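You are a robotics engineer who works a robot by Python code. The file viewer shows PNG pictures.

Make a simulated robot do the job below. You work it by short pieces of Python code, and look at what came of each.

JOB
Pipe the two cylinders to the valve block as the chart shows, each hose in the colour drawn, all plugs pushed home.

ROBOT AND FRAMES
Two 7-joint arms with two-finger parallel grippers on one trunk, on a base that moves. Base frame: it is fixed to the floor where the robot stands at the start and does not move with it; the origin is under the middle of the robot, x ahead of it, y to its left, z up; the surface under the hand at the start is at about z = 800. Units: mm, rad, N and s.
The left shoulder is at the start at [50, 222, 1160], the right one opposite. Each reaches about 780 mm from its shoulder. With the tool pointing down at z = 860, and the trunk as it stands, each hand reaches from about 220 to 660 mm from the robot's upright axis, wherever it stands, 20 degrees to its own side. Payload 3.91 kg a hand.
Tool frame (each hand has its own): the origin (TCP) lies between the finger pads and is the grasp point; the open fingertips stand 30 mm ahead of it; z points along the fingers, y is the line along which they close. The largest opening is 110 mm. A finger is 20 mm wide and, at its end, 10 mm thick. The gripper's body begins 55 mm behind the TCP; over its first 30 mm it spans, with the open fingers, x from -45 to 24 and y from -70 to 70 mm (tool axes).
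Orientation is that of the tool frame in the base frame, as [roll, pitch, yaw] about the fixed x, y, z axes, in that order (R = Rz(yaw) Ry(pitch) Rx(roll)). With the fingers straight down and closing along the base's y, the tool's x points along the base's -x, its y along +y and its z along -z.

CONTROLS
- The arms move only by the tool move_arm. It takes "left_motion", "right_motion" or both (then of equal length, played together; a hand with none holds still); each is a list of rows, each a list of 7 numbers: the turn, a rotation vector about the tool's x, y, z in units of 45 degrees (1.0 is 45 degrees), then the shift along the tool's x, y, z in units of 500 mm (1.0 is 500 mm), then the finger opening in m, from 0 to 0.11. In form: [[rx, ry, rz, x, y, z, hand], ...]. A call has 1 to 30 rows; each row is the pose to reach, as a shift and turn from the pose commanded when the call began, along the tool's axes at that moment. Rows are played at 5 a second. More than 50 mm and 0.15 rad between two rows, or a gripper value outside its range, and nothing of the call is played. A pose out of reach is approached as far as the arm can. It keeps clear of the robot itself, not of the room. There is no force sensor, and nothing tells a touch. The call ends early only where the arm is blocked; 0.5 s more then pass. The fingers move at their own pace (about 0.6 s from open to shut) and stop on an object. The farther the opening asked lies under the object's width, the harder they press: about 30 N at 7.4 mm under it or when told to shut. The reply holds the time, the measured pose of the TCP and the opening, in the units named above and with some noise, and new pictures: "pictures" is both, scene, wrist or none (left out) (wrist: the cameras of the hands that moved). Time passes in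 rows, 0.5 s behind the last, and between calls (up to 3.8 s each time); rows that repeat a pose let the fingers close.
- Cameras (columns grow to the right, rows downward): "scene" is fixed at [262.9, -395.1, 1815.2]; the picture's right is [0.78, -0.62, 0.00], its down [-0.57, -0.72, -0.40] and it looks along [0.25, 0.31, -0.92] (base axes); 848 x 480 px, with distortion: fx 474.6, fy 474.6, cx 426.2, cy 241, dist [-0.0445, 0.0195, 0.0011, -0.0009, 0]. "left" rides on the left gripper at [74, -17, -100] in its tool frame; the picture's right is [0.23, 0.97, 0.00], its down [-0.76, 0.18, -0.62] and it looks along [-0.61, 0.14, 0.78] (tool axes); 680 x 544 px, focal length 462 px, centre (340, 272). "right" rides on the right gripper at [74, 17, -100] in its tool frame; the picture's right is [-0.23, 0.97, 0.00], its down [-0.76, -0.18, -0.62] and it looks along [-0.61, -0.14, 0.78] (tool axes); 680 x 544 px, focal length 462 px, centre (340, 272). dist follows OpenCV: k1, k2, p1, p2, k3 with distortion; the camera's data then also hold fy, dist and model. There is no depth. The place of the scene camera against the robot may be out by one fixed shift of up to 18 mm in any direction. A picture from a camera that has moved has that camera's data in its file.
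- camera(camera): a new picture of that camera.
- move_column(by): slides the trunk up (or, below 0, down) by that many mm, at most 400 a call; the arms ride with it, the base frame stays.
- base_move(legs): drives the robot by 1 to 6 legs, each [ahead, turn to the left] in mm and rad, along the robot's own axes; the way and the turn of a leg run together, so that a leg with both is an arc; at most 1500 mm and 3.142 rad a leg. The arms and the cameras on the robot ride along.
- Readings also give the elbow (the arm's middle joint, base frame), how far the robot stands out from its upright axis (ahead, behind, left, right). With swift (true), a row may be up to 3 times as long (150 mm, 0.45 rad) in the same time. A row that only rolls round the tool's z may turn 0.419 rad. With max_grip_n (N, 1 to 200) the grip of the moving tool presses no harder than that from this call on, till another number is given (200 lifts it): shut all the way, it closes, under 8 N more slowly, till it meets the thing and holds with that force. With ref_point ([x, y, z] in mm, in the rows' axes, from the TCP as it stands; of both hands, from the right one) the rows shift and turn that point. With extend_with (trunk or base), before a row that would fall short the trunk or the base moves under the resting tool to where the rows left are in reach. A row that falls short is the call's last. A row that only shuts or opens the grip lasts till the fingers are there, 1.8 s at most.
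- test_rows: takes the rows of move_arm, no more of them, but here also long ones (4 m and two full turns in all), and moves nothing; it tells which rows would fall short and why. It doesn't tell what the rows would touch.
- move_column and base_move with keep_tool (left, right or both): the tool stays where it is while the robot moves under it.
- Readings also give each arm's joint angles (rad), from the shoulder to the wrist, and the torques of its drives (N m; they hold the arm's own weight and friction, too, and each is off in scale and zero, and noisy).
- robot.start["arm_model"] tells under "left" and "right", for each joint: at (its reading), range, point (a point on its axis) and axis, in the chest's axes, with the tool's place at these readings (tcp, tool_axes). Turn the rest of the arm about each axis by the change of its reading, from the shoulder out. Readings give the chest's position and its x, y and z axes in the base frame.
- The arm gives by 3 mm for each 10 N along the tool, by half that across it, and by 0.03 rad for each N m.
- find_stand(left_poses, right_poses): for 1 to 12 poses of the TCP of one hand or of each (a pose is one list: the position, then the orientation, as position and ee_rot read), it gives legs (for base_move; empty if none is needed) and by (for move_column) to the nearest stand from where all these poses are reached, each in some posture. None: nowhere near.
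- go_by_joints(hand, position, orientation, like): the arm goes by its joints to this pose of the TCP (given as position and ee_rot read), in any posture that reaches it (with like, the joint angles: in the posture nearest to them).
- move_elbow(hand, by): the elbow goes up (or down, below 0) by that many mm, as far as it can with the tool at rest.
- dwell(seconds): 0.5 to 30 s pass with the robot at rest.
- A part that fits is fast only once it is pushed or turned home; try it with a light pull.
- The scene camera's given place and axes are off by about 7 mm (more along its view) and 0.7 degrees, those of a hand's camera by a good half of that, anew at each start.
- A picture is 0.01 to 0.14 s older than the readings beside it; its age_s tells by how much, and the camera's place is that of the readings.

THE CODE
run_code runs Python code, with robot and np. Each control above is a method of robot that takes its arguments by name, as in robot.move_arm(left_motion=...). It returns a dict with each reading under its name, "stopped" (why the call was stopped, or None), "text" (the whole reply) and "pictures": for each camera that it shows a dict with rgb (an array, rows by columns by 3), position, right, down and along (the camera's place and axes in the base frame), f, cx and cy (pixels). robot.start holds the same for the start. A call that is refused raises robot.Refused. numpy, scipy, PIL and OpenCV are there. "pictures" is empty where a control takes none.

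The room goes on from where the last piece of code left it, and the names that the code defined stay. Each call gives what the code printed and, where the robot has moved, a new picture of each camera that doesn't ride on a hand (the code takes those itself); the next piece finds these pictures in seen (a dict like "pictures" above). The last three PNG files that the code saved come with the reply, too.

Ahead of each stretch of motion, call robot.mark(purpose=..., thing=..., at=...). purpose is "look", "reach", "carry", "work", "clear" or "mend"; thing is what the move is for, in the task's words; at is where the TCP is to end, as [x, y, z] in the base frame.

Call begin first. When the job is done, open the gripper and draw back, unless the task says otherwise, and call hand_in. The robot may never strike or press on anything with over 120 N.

Request:
begin()

```text
The code runs in /workdir/runs/start0.
time: 0.0
left_position: [561.8, 91.1, 929.4]
left_ee_rot: [-3.141, -0.001, -3.139]
left_grip_width: 110.0
left_joint angles: [0.969, -0.304, 0.03, 1.031, -0.216, -2.011, 0.143]
left_joint torques: [10.59, -0.92, -0.85, 4.3, 0.31, -0.18, 0.05]
left_elbow: [294.6, 133.4, 1014.1]
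right_position: [339.1, -219.8, 1172.1]
right_ee_rot: [3.14, 0.0, 3.139]
right_grip_width: 110.0
right_joint angles: [-0.363, 2.327, 0.824, 1.991, 2.332, -1.545, 0.86]
right_joint torques: [7.62, 4.31, 4.16, -3.54, 0.0, 0.01, -0.02]
right_elbow: [139.5, -429.6, 1356.2]
trunk travel left (down, up): [-402.0, 81.0]
robot x, y, heading: [1.3, -0.7, 0.003]
stands out: [606.0, 293.0, 293.0, 502.0]
chest position: [-0.9, 0.5, 1160.2]
chest axes: [[1.0, 0.0, 0.0], [0.0, 1.0, 0.0], [0.0, 0.0, 1.0]]
at 0 s; pictures: scene
```

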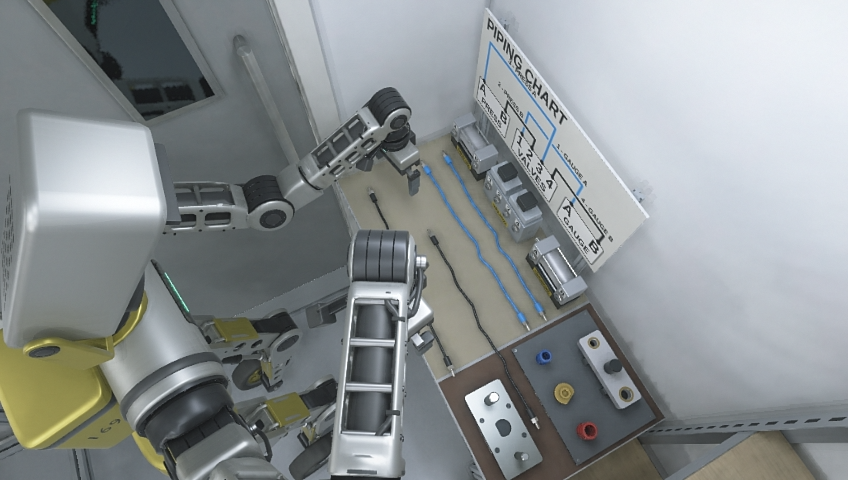

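```python
from PIL import Image
import cv2, json
print(robot.start.keys())
for k,v in robot.start.items():
    if k not in ('pictures',): print(k, v)
def save(p,name,scale=1):
    im=Image.fromarray(p['rgb'])
    if scale!=1: im=im.resize((int(im.width*scale),int(im.height*scale)),Image.LANCZOS)
    im.save(name)
P={}
for c in ['scene','left','right']:
    r=robot.camera(camera=c)
    P[c]=r['pictures'][c]
    print(c,{k:v for k,v in P[c].items() if k!='rgb'})
im=Image.fromarray(P['scene']['rgb']).crop((330,0,690,480)).resize((1080,1440),Image.LANCZOS); im.save('s.png')
save(P['left'],'l.png',1.5);save(P['right'],'r.png',1.5)
```

```text
dict_keys(['stopped', 'text', 'time', 'left_position', 'left_ee_rot', 'left_grip_width', 'left_joint angles', 'left_joint torques', 'left_elbow', 'right_position', 'right_ee_rot', 'right_grip_width', 'right_joint angles', 'right_joint torques', 'right_elbow', 'trunk travel left (down, up)', 'robot x, y, heading', 'stands out', 'chest position', 'chest axes', 'pictures', 'arm_model'])
stopped None
text time: 0.0
left_position: [561.8, 91.1, 929.4]
left_ee_rot: [-3.141, -0.001, -3.139]
left_grip_width: 110.0
left_joint angles: [0.969, -0.304, 0.03, 1.031, -0.216, -2.011, 0.143]
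left_joint torques: [10.59, -0.92, -0.85, 4.3, 0.31, -0.18, 0.05]
left_elbow: [294.6, 133.4, 1014.1]
right_position: [339.1, -219.8, 1172.1]
right_ee_rot: [3.14, 0.0, 3.139]
right_grip_width: 110.0
right_joint angles: [-0.363, 2.327, 0.824, 1.991, 2.332, -1.545, 0.86]
right_joint torques: [7.62, 4.31, 4.16, -3.54, 0.0, 0.01, -0.02]
right_elbow: [139.5, -429.6, 1356.2]
trunk travel left (down, up): [-402.0, 81.0]
robot x, y, heading: [1.3, -0.7, 0.003]
stands out: [606.0, 293.0, 293.0, 502.0]
chest position: [-0.9, 0.5, 1160.2]
chest axes: [[1.0, 0.0, 0.0], [0.0, 1.0, 0.0], [0.0, 0.0, 1.0]]
time 0.0
left_position [561.8, 91.1, 929.4]
left_ee_rot [-3.141, -0.001, -3.139]
left_grip_width 110.0
left_joint angles [0.969, -0.304, 0.03, 1.031, -0.216, -2.011, 0.143]
left_joint torques [10.59, -0.92, -0.85, 4.3, 0.31, -0.18, 0.05]
left_elbow [294.6, 133.4, 1014.1]
right_position [339.1, -219.8, 1172.1]
right_ee_rot [3.14, 0.0, 3.139]
right_grip_width 110.0
right_joint angles [-0.363, 2.327, 0.824, 1.991, 2.332, -1.545, 0.86]
right_joint torques [7.62, 4.31, 4.16, -3.54, 0.0, 0.01, -0.02]
right_elbow [139.5, -429.6, 1356.2]
trunk travel left (down, up) [-402.0, 81.0]
robot x, y, heading [1.3, -0.7, 0.003]
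stands out [606.0, 293.0, 293.0, 502.0]
chest position [-0.9, 0.5, 1160.2]
chest axes [[1.0, 0.0, 0.0], [0.0, 1.0, 0.0], [0.0, 0.0, 1.0]]
arm_model {'left': {'at': [0.96866, -0.30281, 0.03019, 1.03166, -0.21572, -2.00975, 0.14224], 'range': [[-1.15192, 2.96706], [-0.40143, 2.56563], [-2.56563, 2.56563], [0.03491, 2.51327], [-2.86234, 2.86234], [-2.00713, 2.00713], [-3.00197, 3.00197]], 'point': [[50.0, 157.8, 0.0], [50.0, 222.2, 0.0], [120.2, 195.6, -48.3], [295.6, 134.1, -144.5], [385.8, 116.8, -123.0], [561.2, 91.7, -39.8], [561.2, 91.7, -94.8]], 'axis': [[0.0, -1.0, 0.0], [0.5664, 0.0, 0.8241], [-0.7866, 0.2982, 0.5406], [-0.2286, -0.9541, 0.1937], [-0.8961, 0.1284, -0.425], [-0.1418, -0.9899, 0.0], [0.0001, 0.0, 1.0]], 'slides': [False, False, False, False, False, False, False], 'tcp': [561.2, 91.7, -229.8], 'tool_axes': [[-1.0, 0.0, 0.0001], [0.0, 1.0, 0.0], [-0.0001, 0.0, -1.0]]}, 'right': {'at': [-0.3632, 2.32583, 0.82362, 1.99194, 2.33211, -1.54374, 0.8601], 'range': [[-1.15192, 2.96706], [-0.40143, 2.56563], [-2.56563, 2.56563], [0.03491, 2.51327], [-2.86234, 2.86234], [-2.00713, 2.00713], [-3.00197, 3.00197]], 'point': [[50.0, -157.8, 0.0], [50.0, -222.2, 0.0], [71.7, -287.3, 57.2], [139.0, -428.9, 195.8], [210.4, -368.4, 207.2], [338.3, -220.2, 201.9], [338.4, -220.2, 146.9]], 'axis': [[0.0, -1.0, 0.0], [-0.9347, 0.0, 0.3553], [0.2435, -0.7282, 0.6406], [-0.5098, 0.4658, 0.7233], [0.6534, 0.7565, -0.0266], [0.7568, -0.6536, 0.0006], [0.0007, -0.0001, -1.0]], 'slides': [False, False, False, False, False, False, False], 'tcp': [338.5, -220.2, 11.9], 'tool_axes': [[-1.0, 0.0017, -0.0007], [0.0017, 1.0, -0.0001], [0.0007, -0.0001, -1.0]]}}
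scene {'position': array([ 262.9, -395.1, 1815.2]), 'right': array([ 0.7848, -0.6197,  0.    ]), 'down': array([-0.5687, -0.7202, -0.3974]), 'along': array([ 0.2463,  0.3119, -0.9177]), 'f': 474.6, 'cx': 426.2, 'cy': 241.0, 'fy': 474.6, 'dist': array([-0.0445,  0.0195,  0.0011, -0.0009,  0.    ]), 'model': 'radial', 'age_s': 0.017}
left {'position': array([ 487.8,   73.9, 1029.1]), 'right': array([-2.286e-01,  9.735e-01, -8.000e-04]), 'down': array([0.7607, 0.1791, 0.6239]), 'along': array([ 0.6075,  0.1421, -0.7815]), 'f': 461.6, 'cx': 340.0, 'cy': 272.0, 'age_s': 0.045}
right {'position': array([ 263. , -202.6, 1272.6]), 'right': array([ 2.287e-01,  9.735e-01, -4.000e-04]), 'down': array([ 0.7617, -0.1787,  0.6229]), 'along': array([ 0.6063, -0.1428, -0.7823]), 'f': 461.6, 'cx': 340.0, 'cy': 272.0, 'age_s': 0.023}
at 0 s; pictures: s.png, l.png, r.png
```

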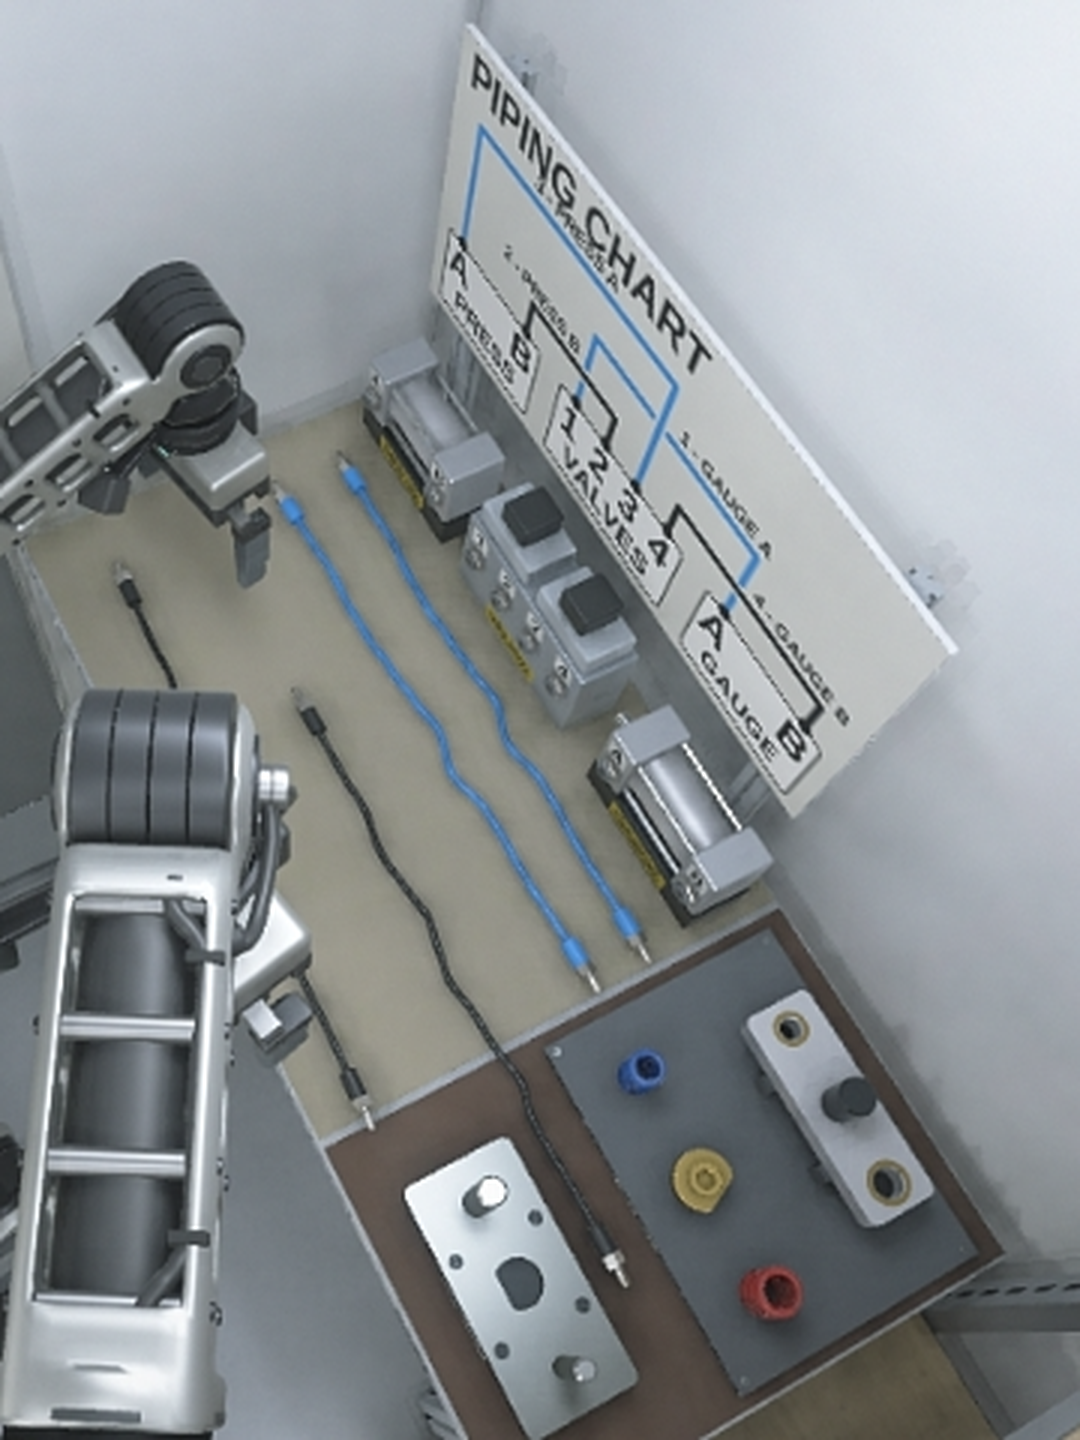

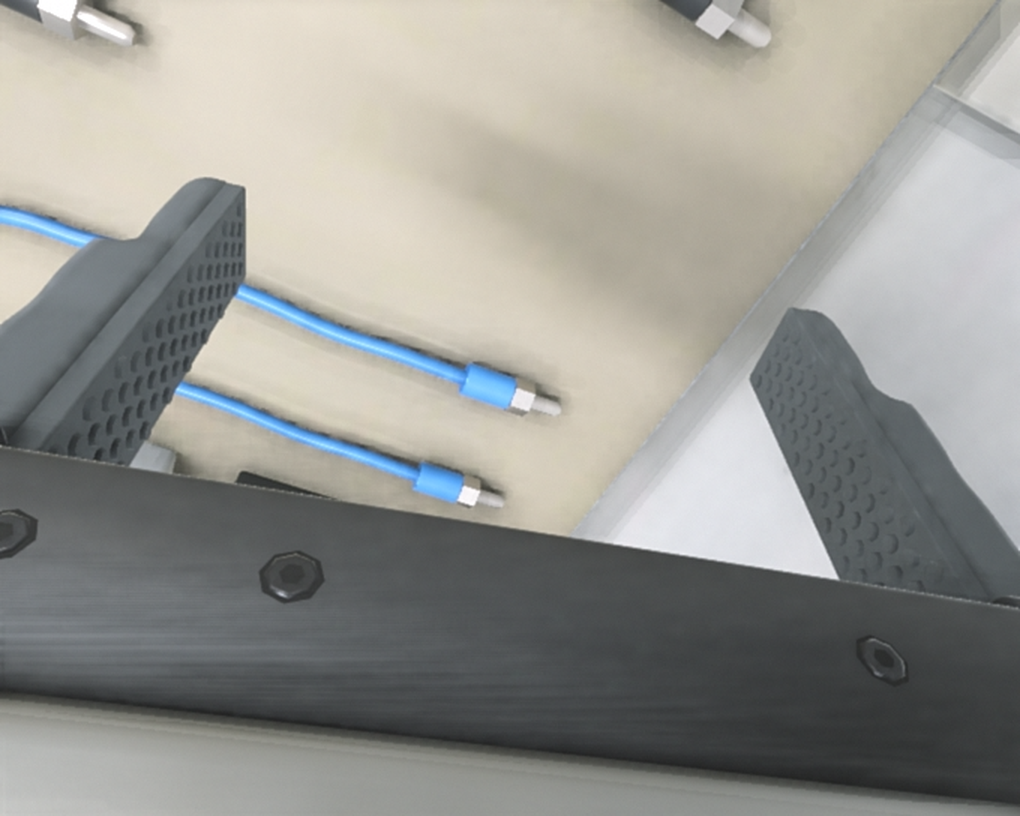

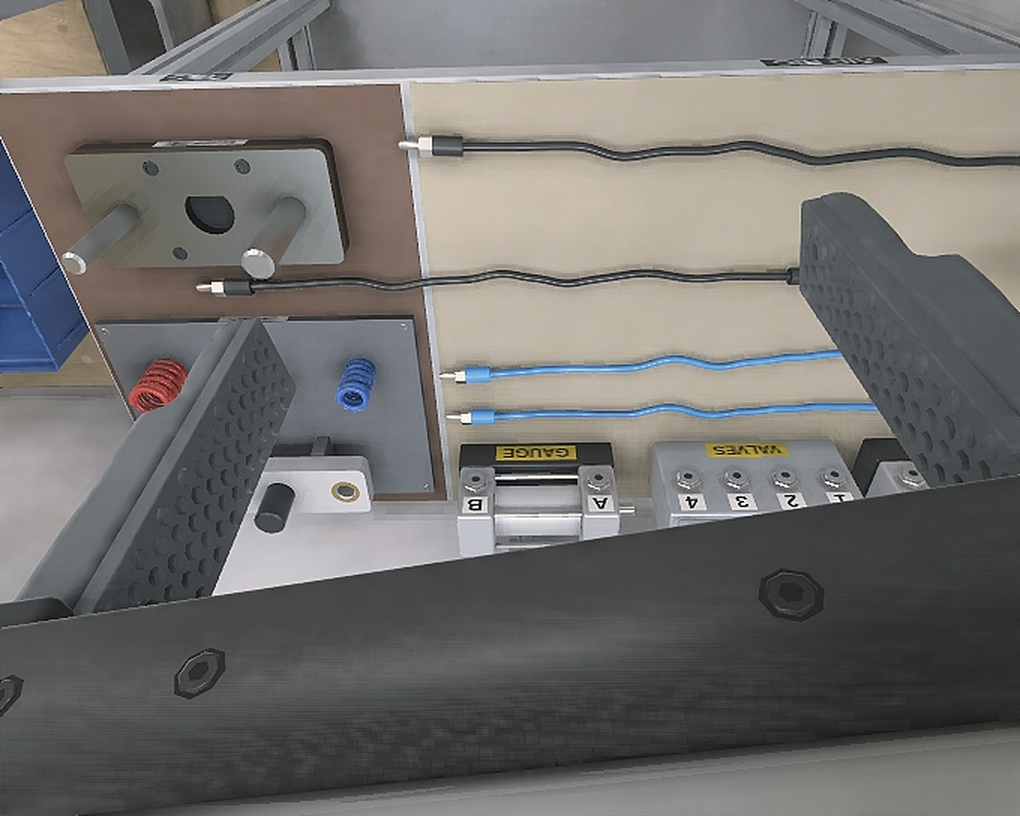

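```python
def crop(p,box,s,name):
    Image.fromarray(p['rgb']).crop(box).resize((int((box[2]-box[0])*s),int((box[3]-box[1])*s)),Image.BICUBIC).save(name)
# average several pictures for less grain
def avg(c,n=6):
    ps=[robot.camera(camera=c)['pictures'][c] for i in range(n)]
    p=dict(ps[-1]); p['rgb']=np.mean([q['rgb'].astype(float) for q in ps],0).round().astype(np.uint8)
    for k in ['position','right','down','along']: p[k]=np.mean([q[k] for q in ps],0)
    return p
S0=avg('scene');R0=avg('right');L0=avg('left')
crop(S0,(460,0,660,280),5,'a.png')
crop(S0,(430,100,600,330),6,'b.png')
crop(R0,(280,270,640,390),4,'c.png')
```

```text
at 0 s; pictures: a.png, b.png, c.png
```

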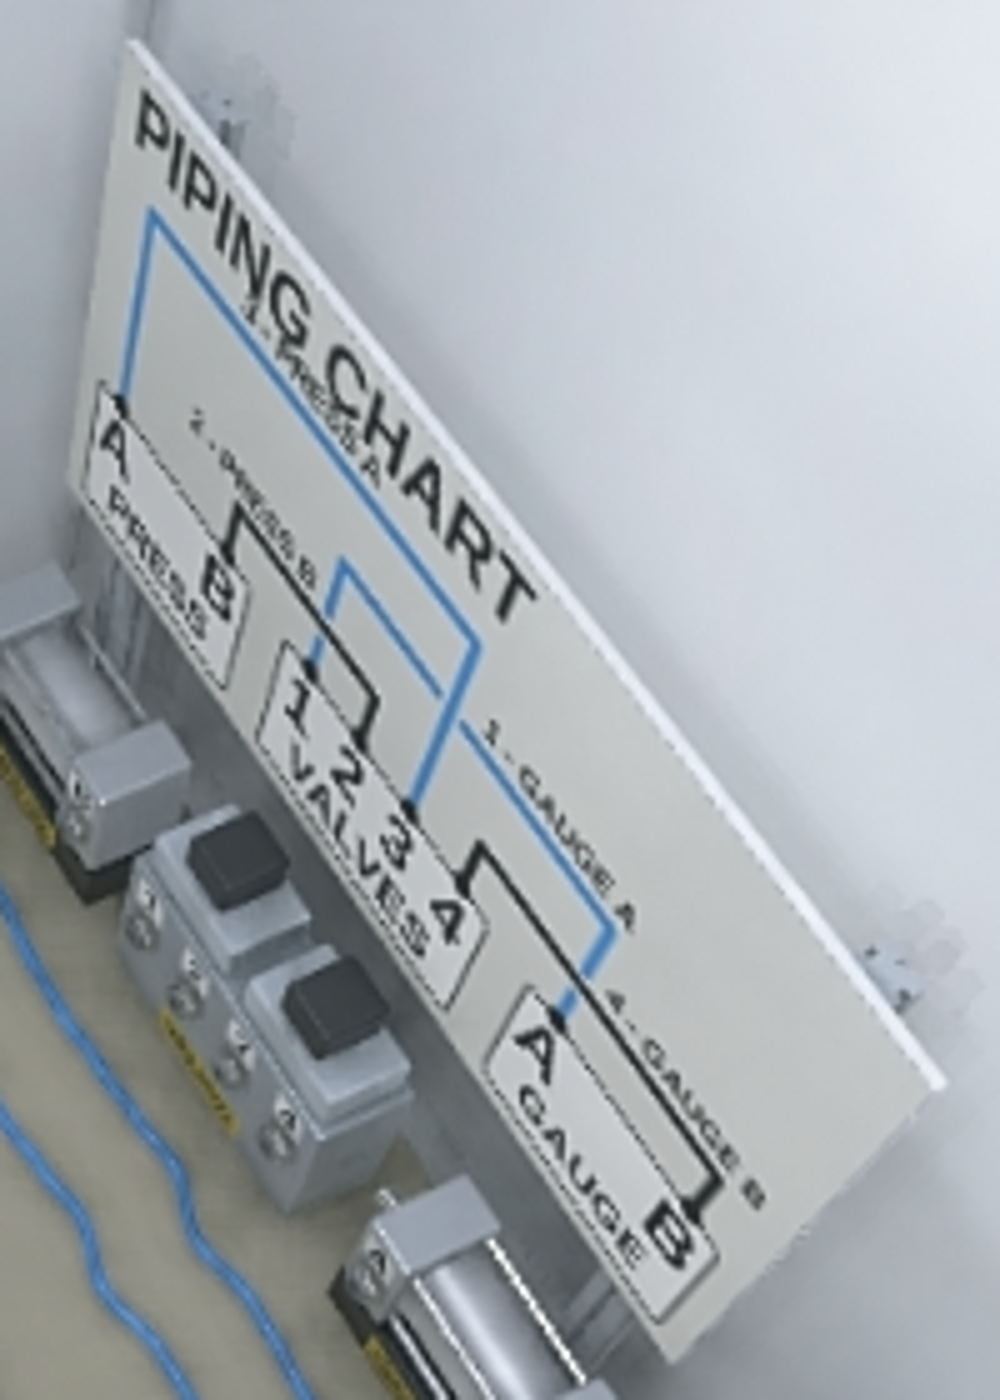

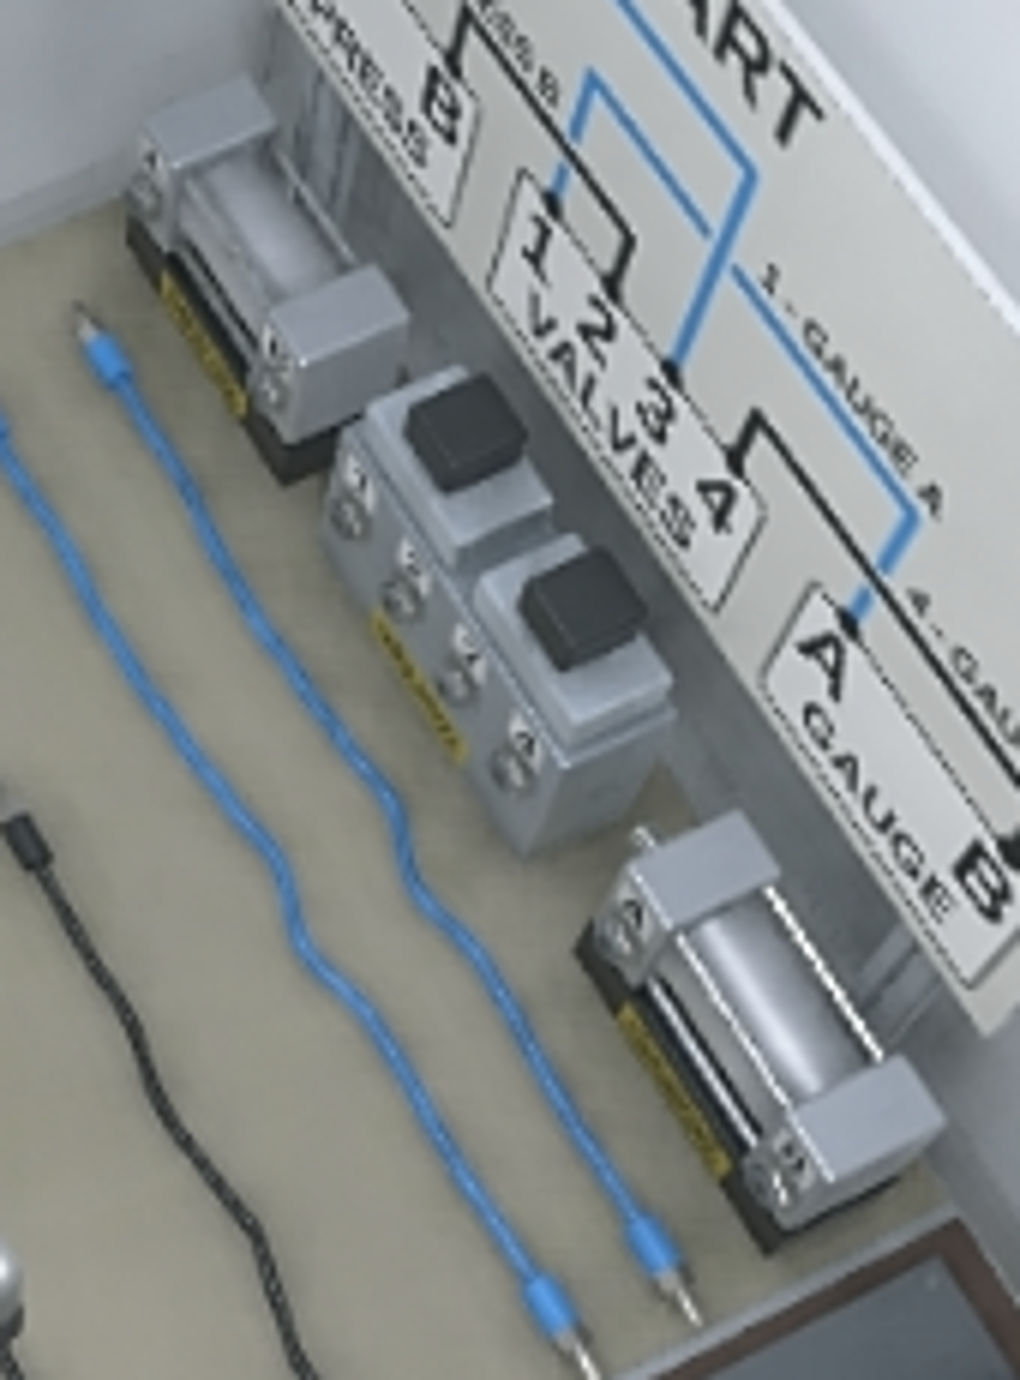

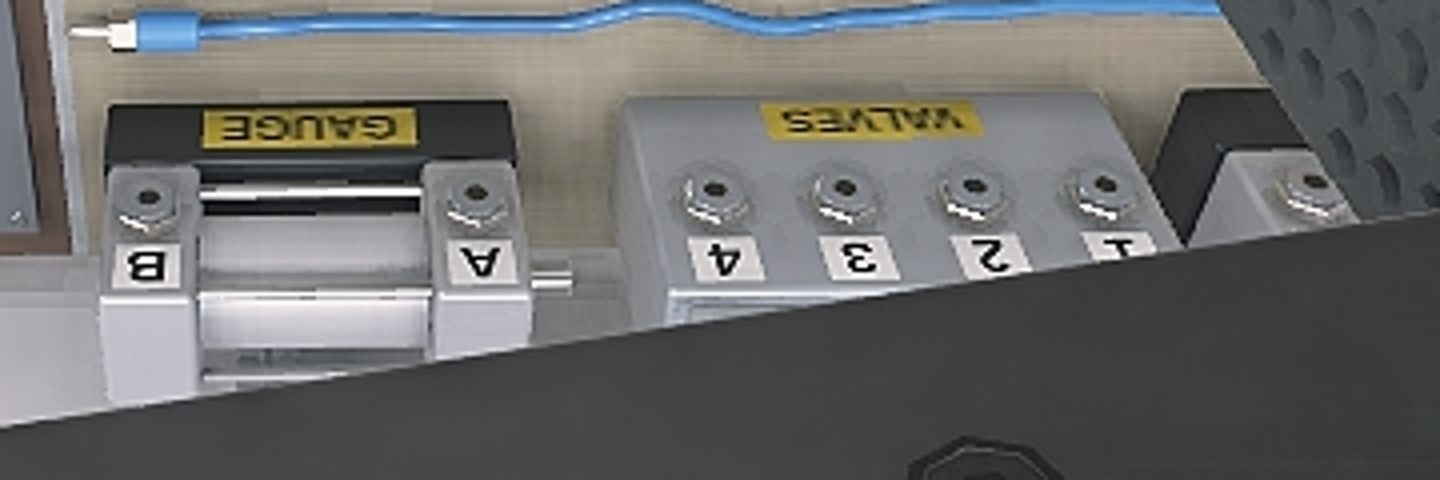

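```python
from scipy.spatial.transform import Rotation as Rot, Slerp
np.set_printoptions(precision=2,suppress=True,linewidth=150)
def ray(p,u,v):
    if 'dist' in p:
        K=np.array([[p['f'],0,p['cx']],[0,p['fy'],p['cy']],[0,0,1]])
        x,y=cv2.undistortPoints(np.array([[[u,v]]],float),K,np.array(p['dist']))[0,0]
    else: x,y=(u-p['cx'])/p['f'],(v-p['cy'])/p['f']
    d=p['right']*x+p['down']*y+p['along']
    return np.array(p['position'],float),d/np.linalg.norm(d)
def onz(p,u,v,z):
    o,d=ray(p,u,v); return o+d*(z-o[2])/d[2]
def onx(p,u,v,x):
    o,d=ray(p,u,v); return o+d*(x-o[0])/d[0]
def proj(p,X):
    q=np.array(X,float)-p['position']
    c=np.array([q@p['right'],q@p['down'],q@p['along']])
    x,y=c[0]/c[2],c[1]/c[2]
    if 'dist' in p:
        k1,k2,p1,p2,k3=p['dist']; r2=x*x+y*y; s=1+k1*r2+k2*r2*r2
        x,y=x*s+2*p1*x*y+p2*(r2+2*x*x),y*s+p1*(r2+2*y*y)+2*p2*x*y
    return np.array([p['cx']+p['f']*x,p['cy']+p['f']*y])
def tri(obs):
    A=np.zeros((3,3));b=np.zeros(3);rs=[]
    for p,u,v in obs:
        o,d=ray(p,u,v);M=np.eye(3)-np.outer(d,d);A+=M;b+=M@o;rs.append((o,M))
    X=np.linalg.solve(A,b)
    return X,[round(float(np.linalg.norm(M@(X-o))),1) for o,M in rs]
sb=lambda x,y:(430+x/6-.5,100+y/6-.5)
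rc=lambda x,y:(280+x/4-.5,270+y/4-.5)
ports={'GB':((762,1172),(148,197)),'GA':((615,938),(476,192)),'4':((510,772),(715,189)),'3':((452,682),(845,187)),'2':((398,598),(974,186)),'1':((345,517),(1105,185)),'PB':((265,393),(1316,182))}
for k,(a,b) in ports.items():
    print(k,*tri([(S0,*sb(*a)),(R0,*rc(*b))]))
print('PA',onz(S0,*sb(143,198),845))
s3=lambda x,y:(330+x/3-.5,y/3-.5)
w=lambda x,y:(x/1.5-.5,y/1.5-.5)
for n,a,b in [('blue far R',(647,960),(446,418)),('blue near R',(597,992),(440,376)),('blk mid R',(627,1286),(196,288)),('blk near R',(372,1128),(399,145))]:
    print(n,*tri([(S0,*s3(*a)),(R0,*w(*b))]), onz(R0,*w(*b),808))
for n,a,b in [('blue far L',(338,452),(503,502)),('blue near L',(274,482),(561,410)),('blk mid L',(295,688),(134,38)),('blk near L',(117,563),(770,40))]:
    print(n,*tri([(S0,*s3(*a)),(L0,*w(*b))]), onz(L0,*w(*b),808))
crop(L0,(250,220,400,360),8,'a.png')
crop(S0,(400,300,680,480),5,'b.png')
crop(R0,(100,70,340,300),5,'c.png')
```

```text
GB [ 669.99 -332.73  834.58] [2.7, 2.7]
GA [ 692.12 -230.33  833.28] [5.9, 5.9]
4 [ 705.21 -155.38  837.07] [6.8, 6.8]
3 [ 711.47 -114.49  840.15] [6.4, 6.4]
2 [717.42 -75.19 843.52] [6.5, 6.5]
1 [722.68 -36.38 847.49] [6.8, 6.8]
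PB [731.86  24.94 852.42] [7.6, 7.6]
PA [757.99 123.16 845.  ]
blue far R [ 630.96 -353.49  788.95] [4.9, 4.9] [ 620.23 -344.41  808.  ]
blue near R [ 588.22 -347.25  783.13] [5.6, 5.6] [ 576.03 -336.43  808.  ]
blk mid R [ 466.08 -512.1   776.54] [2.8, 2.8] [ 455.73 -491.65  808.  ]
blk near R [ 399.31 -320.34  761.82] [3.9, 3.9] [ 390.25 -308.25  808.  ]
blue far L [726.02 125.5  795.45] [0.5, 0.5] [713.67 123.14 808.  ]
blue near L [665.97 137.39 792.99] [1.2, 1.2] [655.6  134.26 808.  ]
blk mid L [557.02 -26.96 796.91] [1.6, 1.6] [552.15 -21.96 808.  ]
blk near L [516.19 163.65 780.12] [3.1, 3.1] [510.98 155.51 808.  ]
at 0 s; pictures: a.png, b.png, c.png
```

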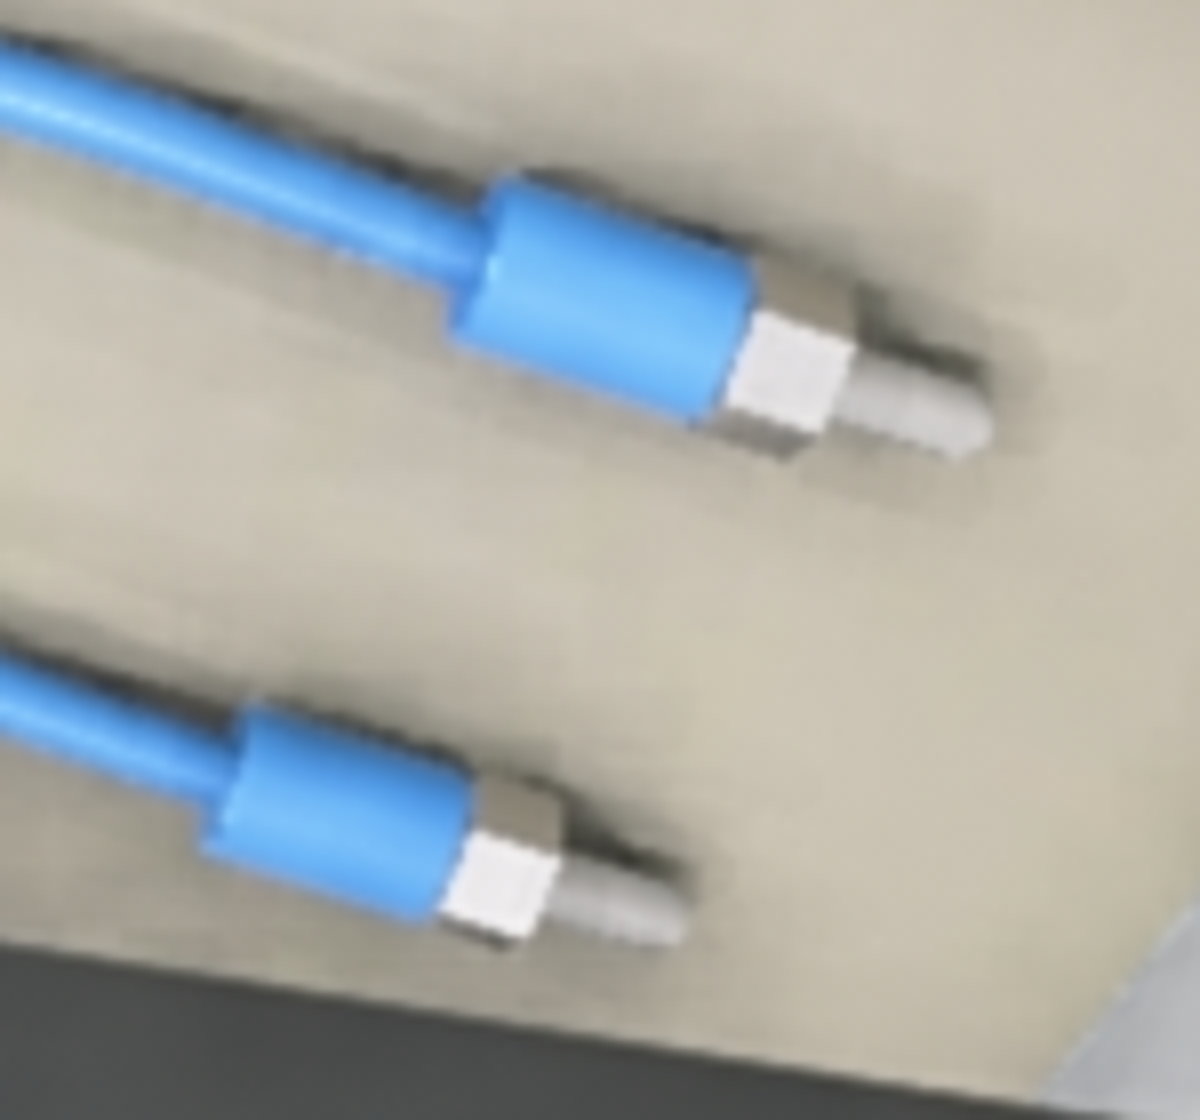

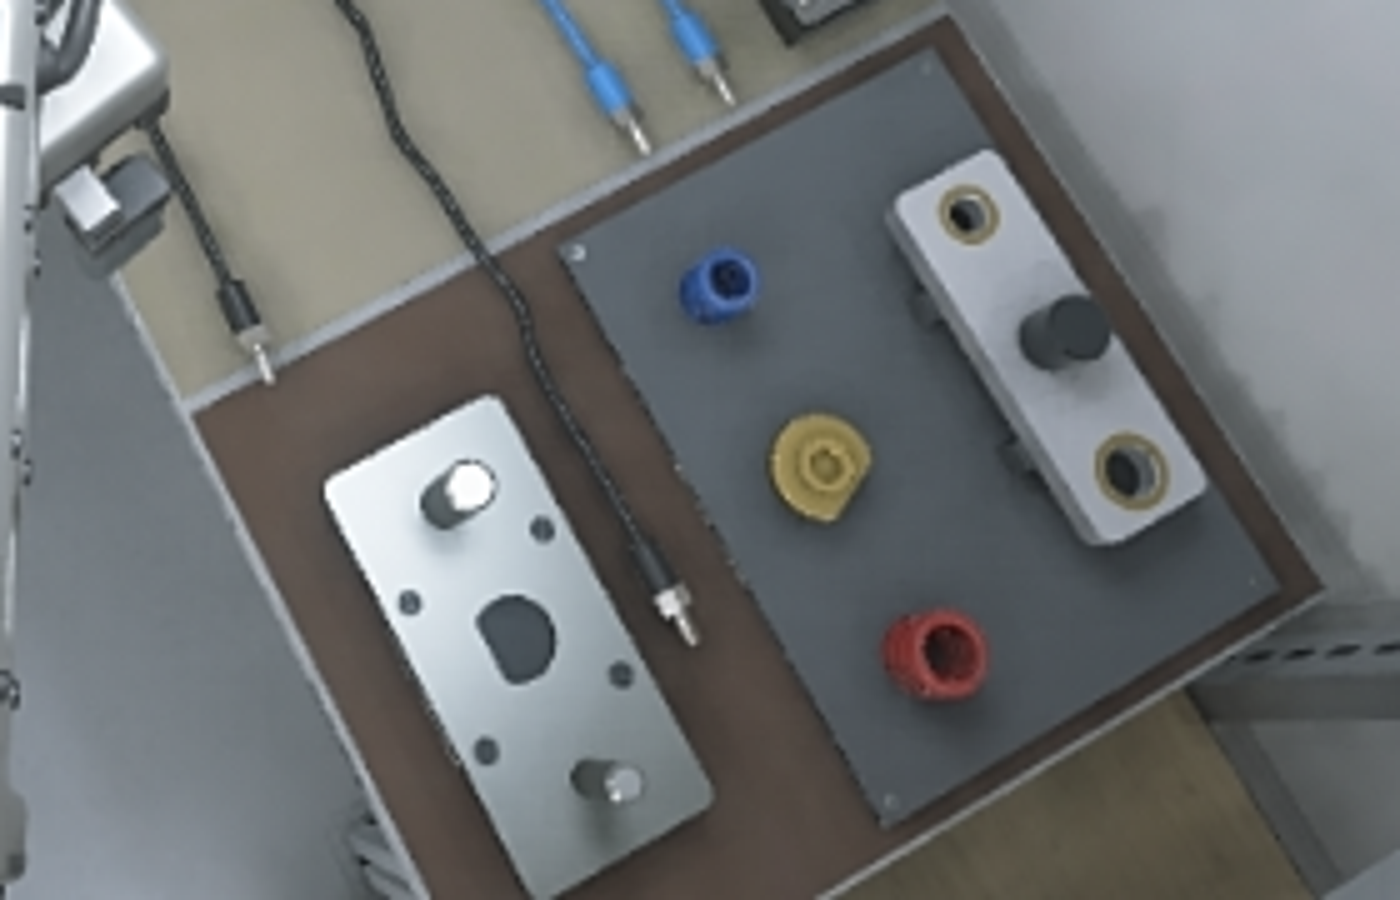

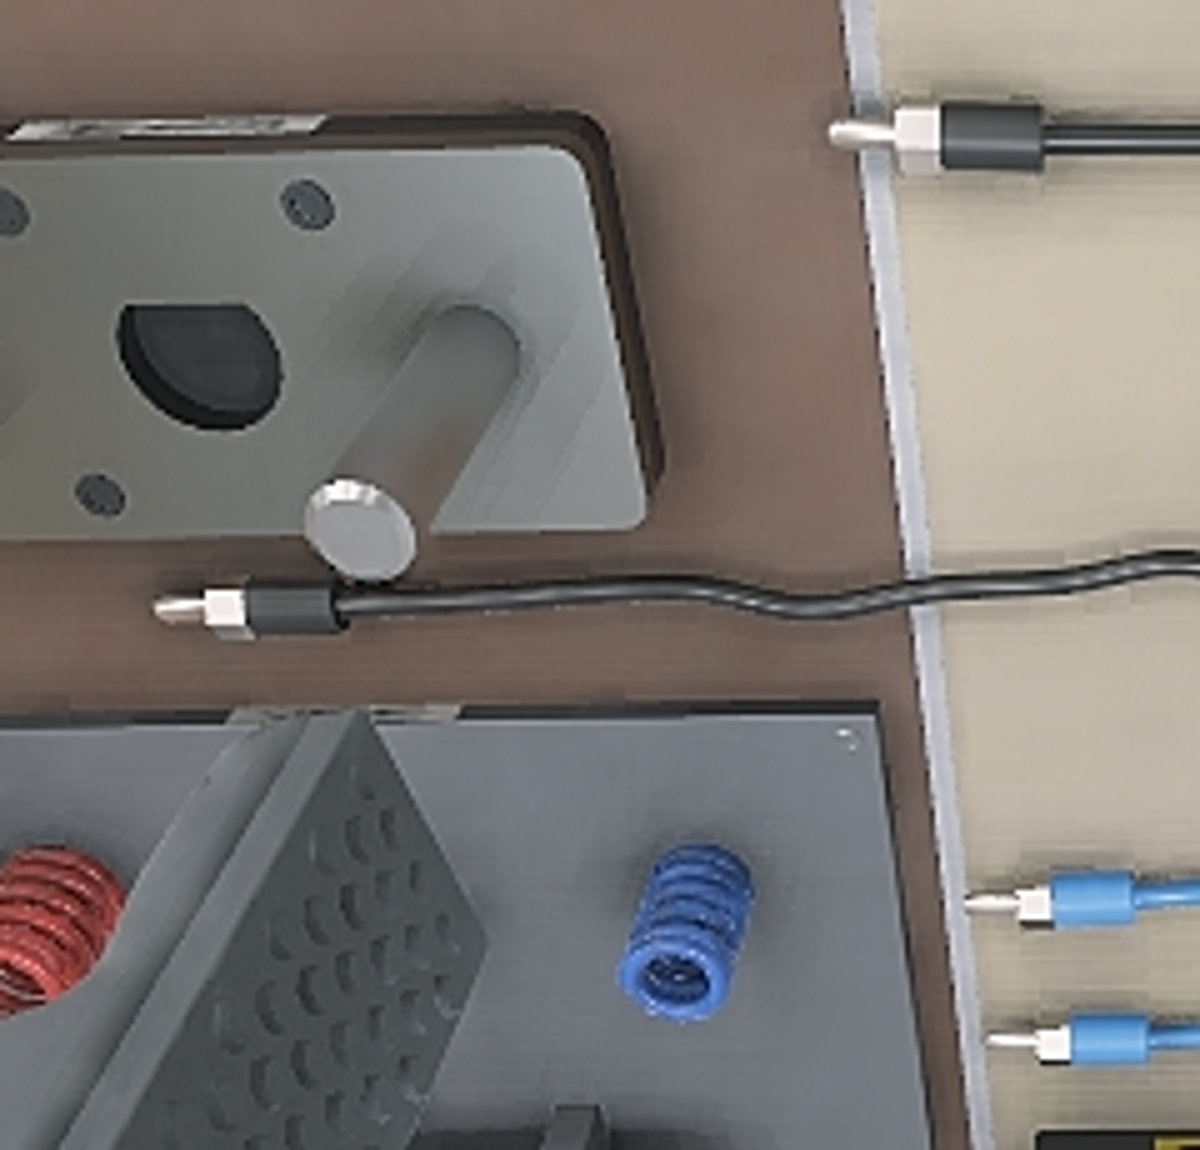

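```python
crop(S0,(130,0,520,330),3.5,'a.png')
crop(S0,(130,230,480,480),4,'b.png')
crop(R0,(0,0,680,130),2.2,'c.png')
for n,(u,v) in dict(wallA=(575,537),wallB=(935,88),wallC=(1000,0)).items(): print(n,onz(L0,*w(u,v),800))
for n,(u,v) in dict(edgeA=(0,85),edgeB=(405,80),edgeC=(1020,62),seam=(448,498)).items(): print(n,onz(R0,*w(u,v),800))
```

```text
wallA [737.94 165.27 800.  ]
wallB [512.41 214.14 800.  ]
wallC [487.18 218.14 800.  ]
edgeA [ 298.86 -544.9   800.  ]
edgeB [ 354.94 -293.19  800.  ]
edgeC [432.71  83.53 800.  ]
seam [ 723.34 -373.64  800.  ]
at 0 s; pictures: a.png, b.png, c.png
```

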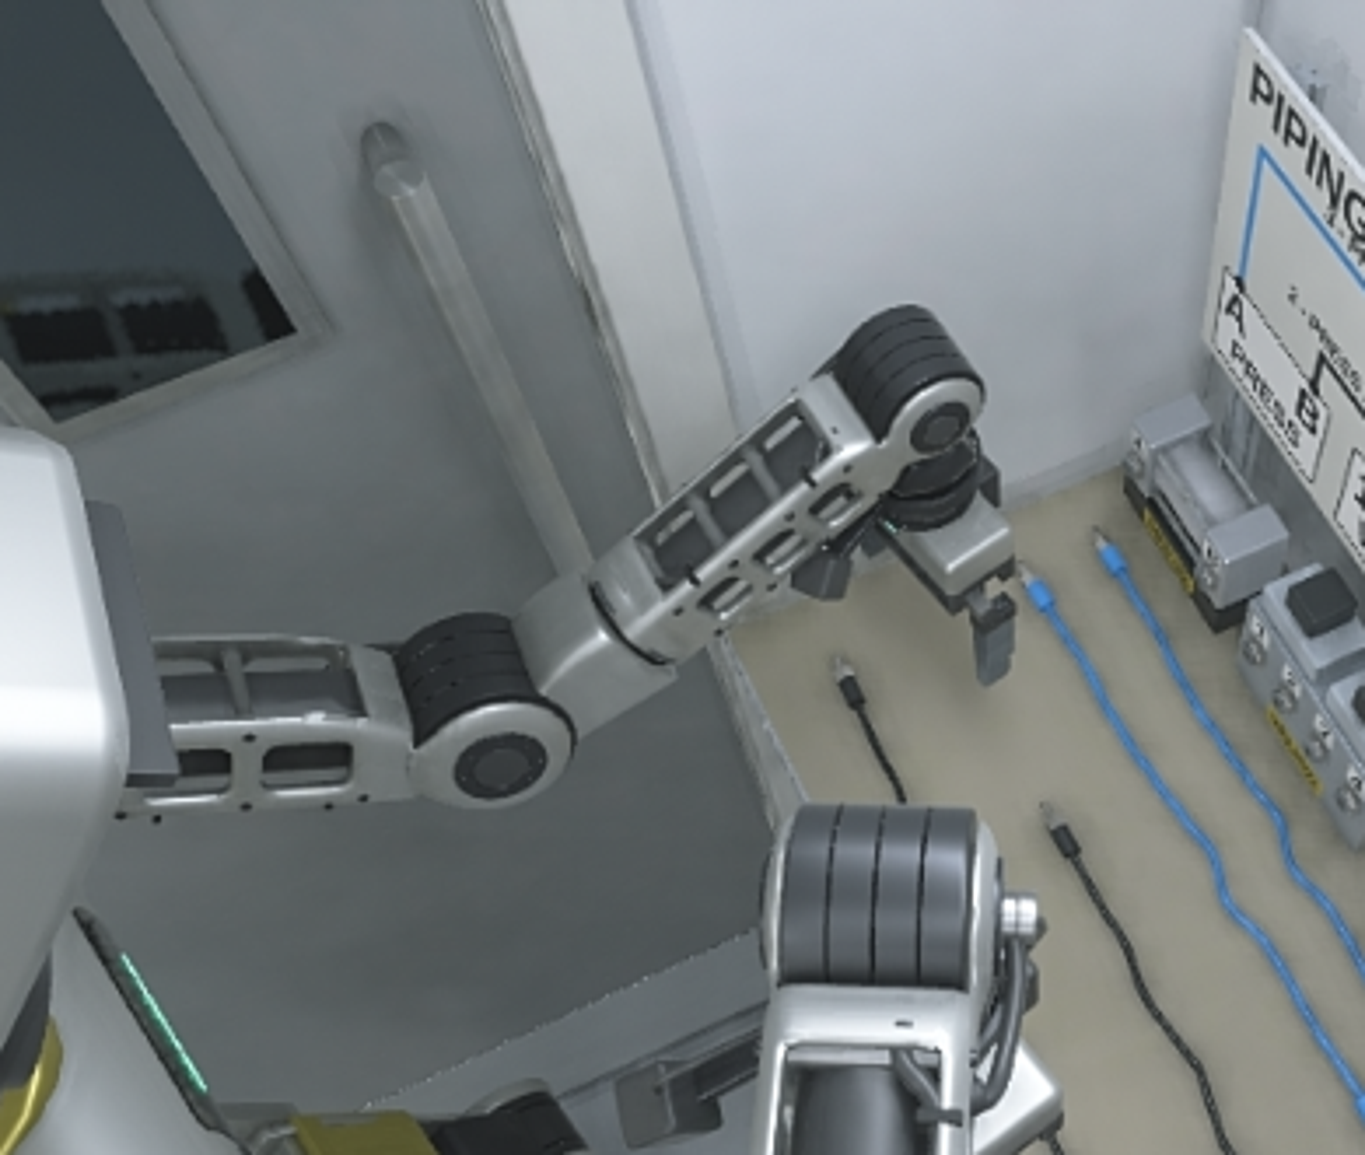

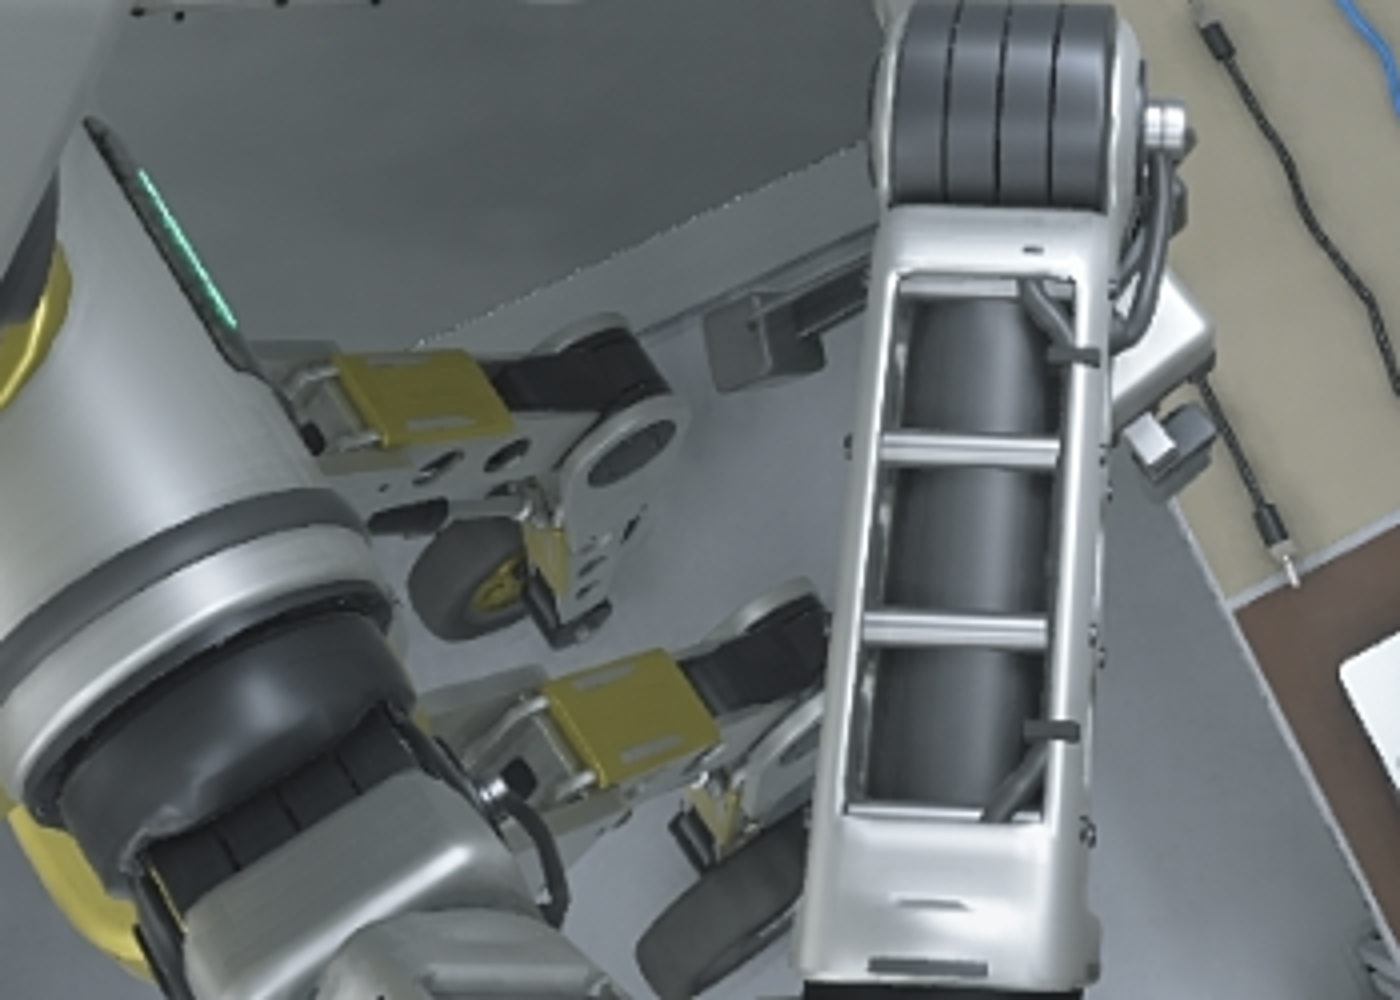

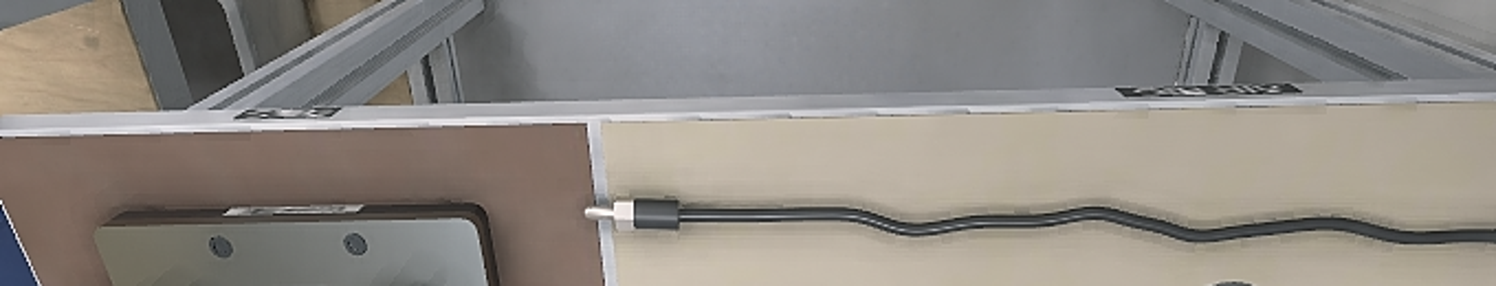

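```python
from scipy.optimize import least_squares
def adj(p,x):
    q=dict(p);R=Rot.from_rotvec(x[3:6]).as_matrix()
    q['position']=np.array(p['position'])+x[:3]
    for k in ['right','down','along']: q[k]=R@p[k]
    return q
tipsR={'bfR':((647,960),(446,418)),'bnR':((597,992),(440,376)),'kmR':((627,1286),(196,288)),'knR':((372,1128),(399,145))}
tipsL={'bfL':((338,452),(503,502)),'bnL':((274,482),(561,410)),'kmL':((295,688),(134,38)),'knL':((117,563),(770,40))}
obs=[]
for k,(a,b) in ports.items(): obs+=[(k,0,sb(*a)),(k,1,rc(*b))]
for k,(a,b) in tipsR.items(): obs+=[(k,0,s3(*a)),(k,1,w(*b))]
for k,(a,b) in tipsL.items(): obs+=[(k,0,s3(*a)),(k,2,w(*b))]
names=list(ports)+list(tipsR)+list(tipsL)
X0=[tri([([S0,R0,L0][c],*uv) for kk,c,uv in obs if kk==k])[0] for k in names]
def res(x):
    C=[adj(S0,x[:6]),adj(R0,x[6:12]),adj(L0,x[12:18])];X=dict(zip(names,x[20:].reshape(-1,3)))
    r=[]
    for k,c,uv in obs: r+=list((proj(C[c],X[k])-uv)/0.7)
    r+=list(x[:3]/12)+list(x[3:6]/0.008)+list(x[6:9]/2.5)+list(x[9:12]/.005)+list(x[12:15]/2.5)+list(x[15:18]/.005)
    for k in names: r.append((X[k][2]-(x[18] if k in ports else x[19]))/0.7)
    r.append((x[19]-807)/5)
    return np.array(r)
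s=least_squares(res,np.r_[np.zeros(18),850,807,np.ravel(X0)])
x=s.x;print(s.cost,x[:3],x[3:6]*57.3,x[6:9],x[9:12]*57.3,x[12:15],x[15:18]*57.3,x[18:20])
TH=np.radians(-12.0);RT=Rot.from_euler('z',TH).as_matrix()
toT=lambda X:RT.T@np.array(X,float); frT=lambda X:RT@np.array(X,float)
for k,X in zip(names,x[20:].reshape(-1,3)): print(k,X,toT(X))
Sa=adj(S0,x[:6]);Ra=adj(R0,x[6:12]);La=adj(L0,x[12:18]);xS=x[:6].copy()
print('PA',toT(onz(Sa,*sb(143,198),x[18])))
def onT(p,u,v,ax,val):
    o,d=ray(p,u,v);o=toT(o);d=toT(d);return o+d*(val-o[ax])/d[ax]
a35=lambda x,y:(130+x/3.5,y/3.5); b4=lambda x,y:(130+x/4,230+y/4)
print('floor line',toT(onz(Sa,*b4(640,340),0)),toT(onz(Sa,*b4(860,235),0)),'foot',toT(onz(Sa,*b4(720,392),0)))
print('table left edge',toT(onz(Sa,*a35(1110,470),800)),toT(onz(Sa,*a35(735,625),800)))
for v in (335,350,380):
  print(v,'corner',onT(Sa,*a35(1262,20),1,v),'handle foot',onT(Sa,*a35(378,140),1,v),'frame',onT(Sa,*a35(630,0),1,v),onT(Sa,*a35(740,430),1,v))
for v in (270,290,310): print(v,'handle',onT(Sa,*a35(398,178),1,v),onT(Sa,*a35(575,560),1,v))
```

```text
11.044067150248484 [ 0.19  6.42 -6.02] [ 0.34  0.14 -0.26] [-0.28 -1.59 -0.77] [-0.28  0.2  -0.1 ] [0.27 1.31 1.09] [ 0.08 -0.13  0.15] [847.44 806.76]
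GB [ 656.81 -329.39  847.62] [ 710.94 -185.64  847.62]
GA [ 678.42 -228.72  847.36] [711.15 -82.67 847.36]
4 [ 694.1  -154.95  847.35] [711.14  -7.25 847.35]
3 [ 702.44 -114.56  847.38] [710.91  33.99 847.38]
2 [710.95 -74.91 847.41] [710.98  74.54 847.41]
1 [719.4  -34.89 847.46] [710.93 115.45 847.46]
PB [732.64  29.16 847.5 ] [710.57 180.84 847.5 ]
bfR [ 617.39 -348.26  806.9 ] [ 676.3  -212.28  806.9 ]
bnR [ 573.53 -340.96  806.77] [ 631.89 -214.27  806.77]
kmR [ 453.79 -496.83  806.68] [ 547.17 -391.62  806.68]
knR [ 388.17 -312.69  806.7 ] [ 444.7  -225.15  806.7 ]
bfL [717.48 126.08 806.72] [675.59 272.5  806.72]
bnL [658.31 137.1  806.79] [615.42 270.97 806.79]
kmL [553.84 -21.18 806.79] [546.14  94.43 806.79]
knL [511.79 158.09 806.71] [467.74 261.04 806.71]
PA [711.3  283.69 847.44]
floor line [ 64.9  342.82   0.  ] [299.67 345.54   0.  ] foot [116.77 259.48   0.  ]
table left edge [712.8  315.95 800.  ] [415.16 317.61 800.  ]
335 corner [ 807.01  335.   1142.87] handle foot [ 332.19  335.   1259.36] frame [ 459.95  335.   1284.68] [457.79 335.   974.68]
350 corner [ 817.66  350.   1127.74] handle foot [ 332.06  350.   1246.87] frame [ 462.71  350.   1272.77] [460.51 350.   955.73]
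380 corner [ 838.95  380.   1097.48] handle foot [ 331.79  380.   1221.9 ] frame [ 468.24  380.   1248.95] [465.94 380.   917.82]
270 handle [ 333.66  270.   1292.66] [ 333.67  270.   1003.7 ]
290 handle [ 333.51  290.   1275.31] [333.52 290.   976.64]
310 handle [ 333.36  310.   1257.96] [333.37 310.   949.59]
at 0 s; pictures: none, as the robot has not moved
```

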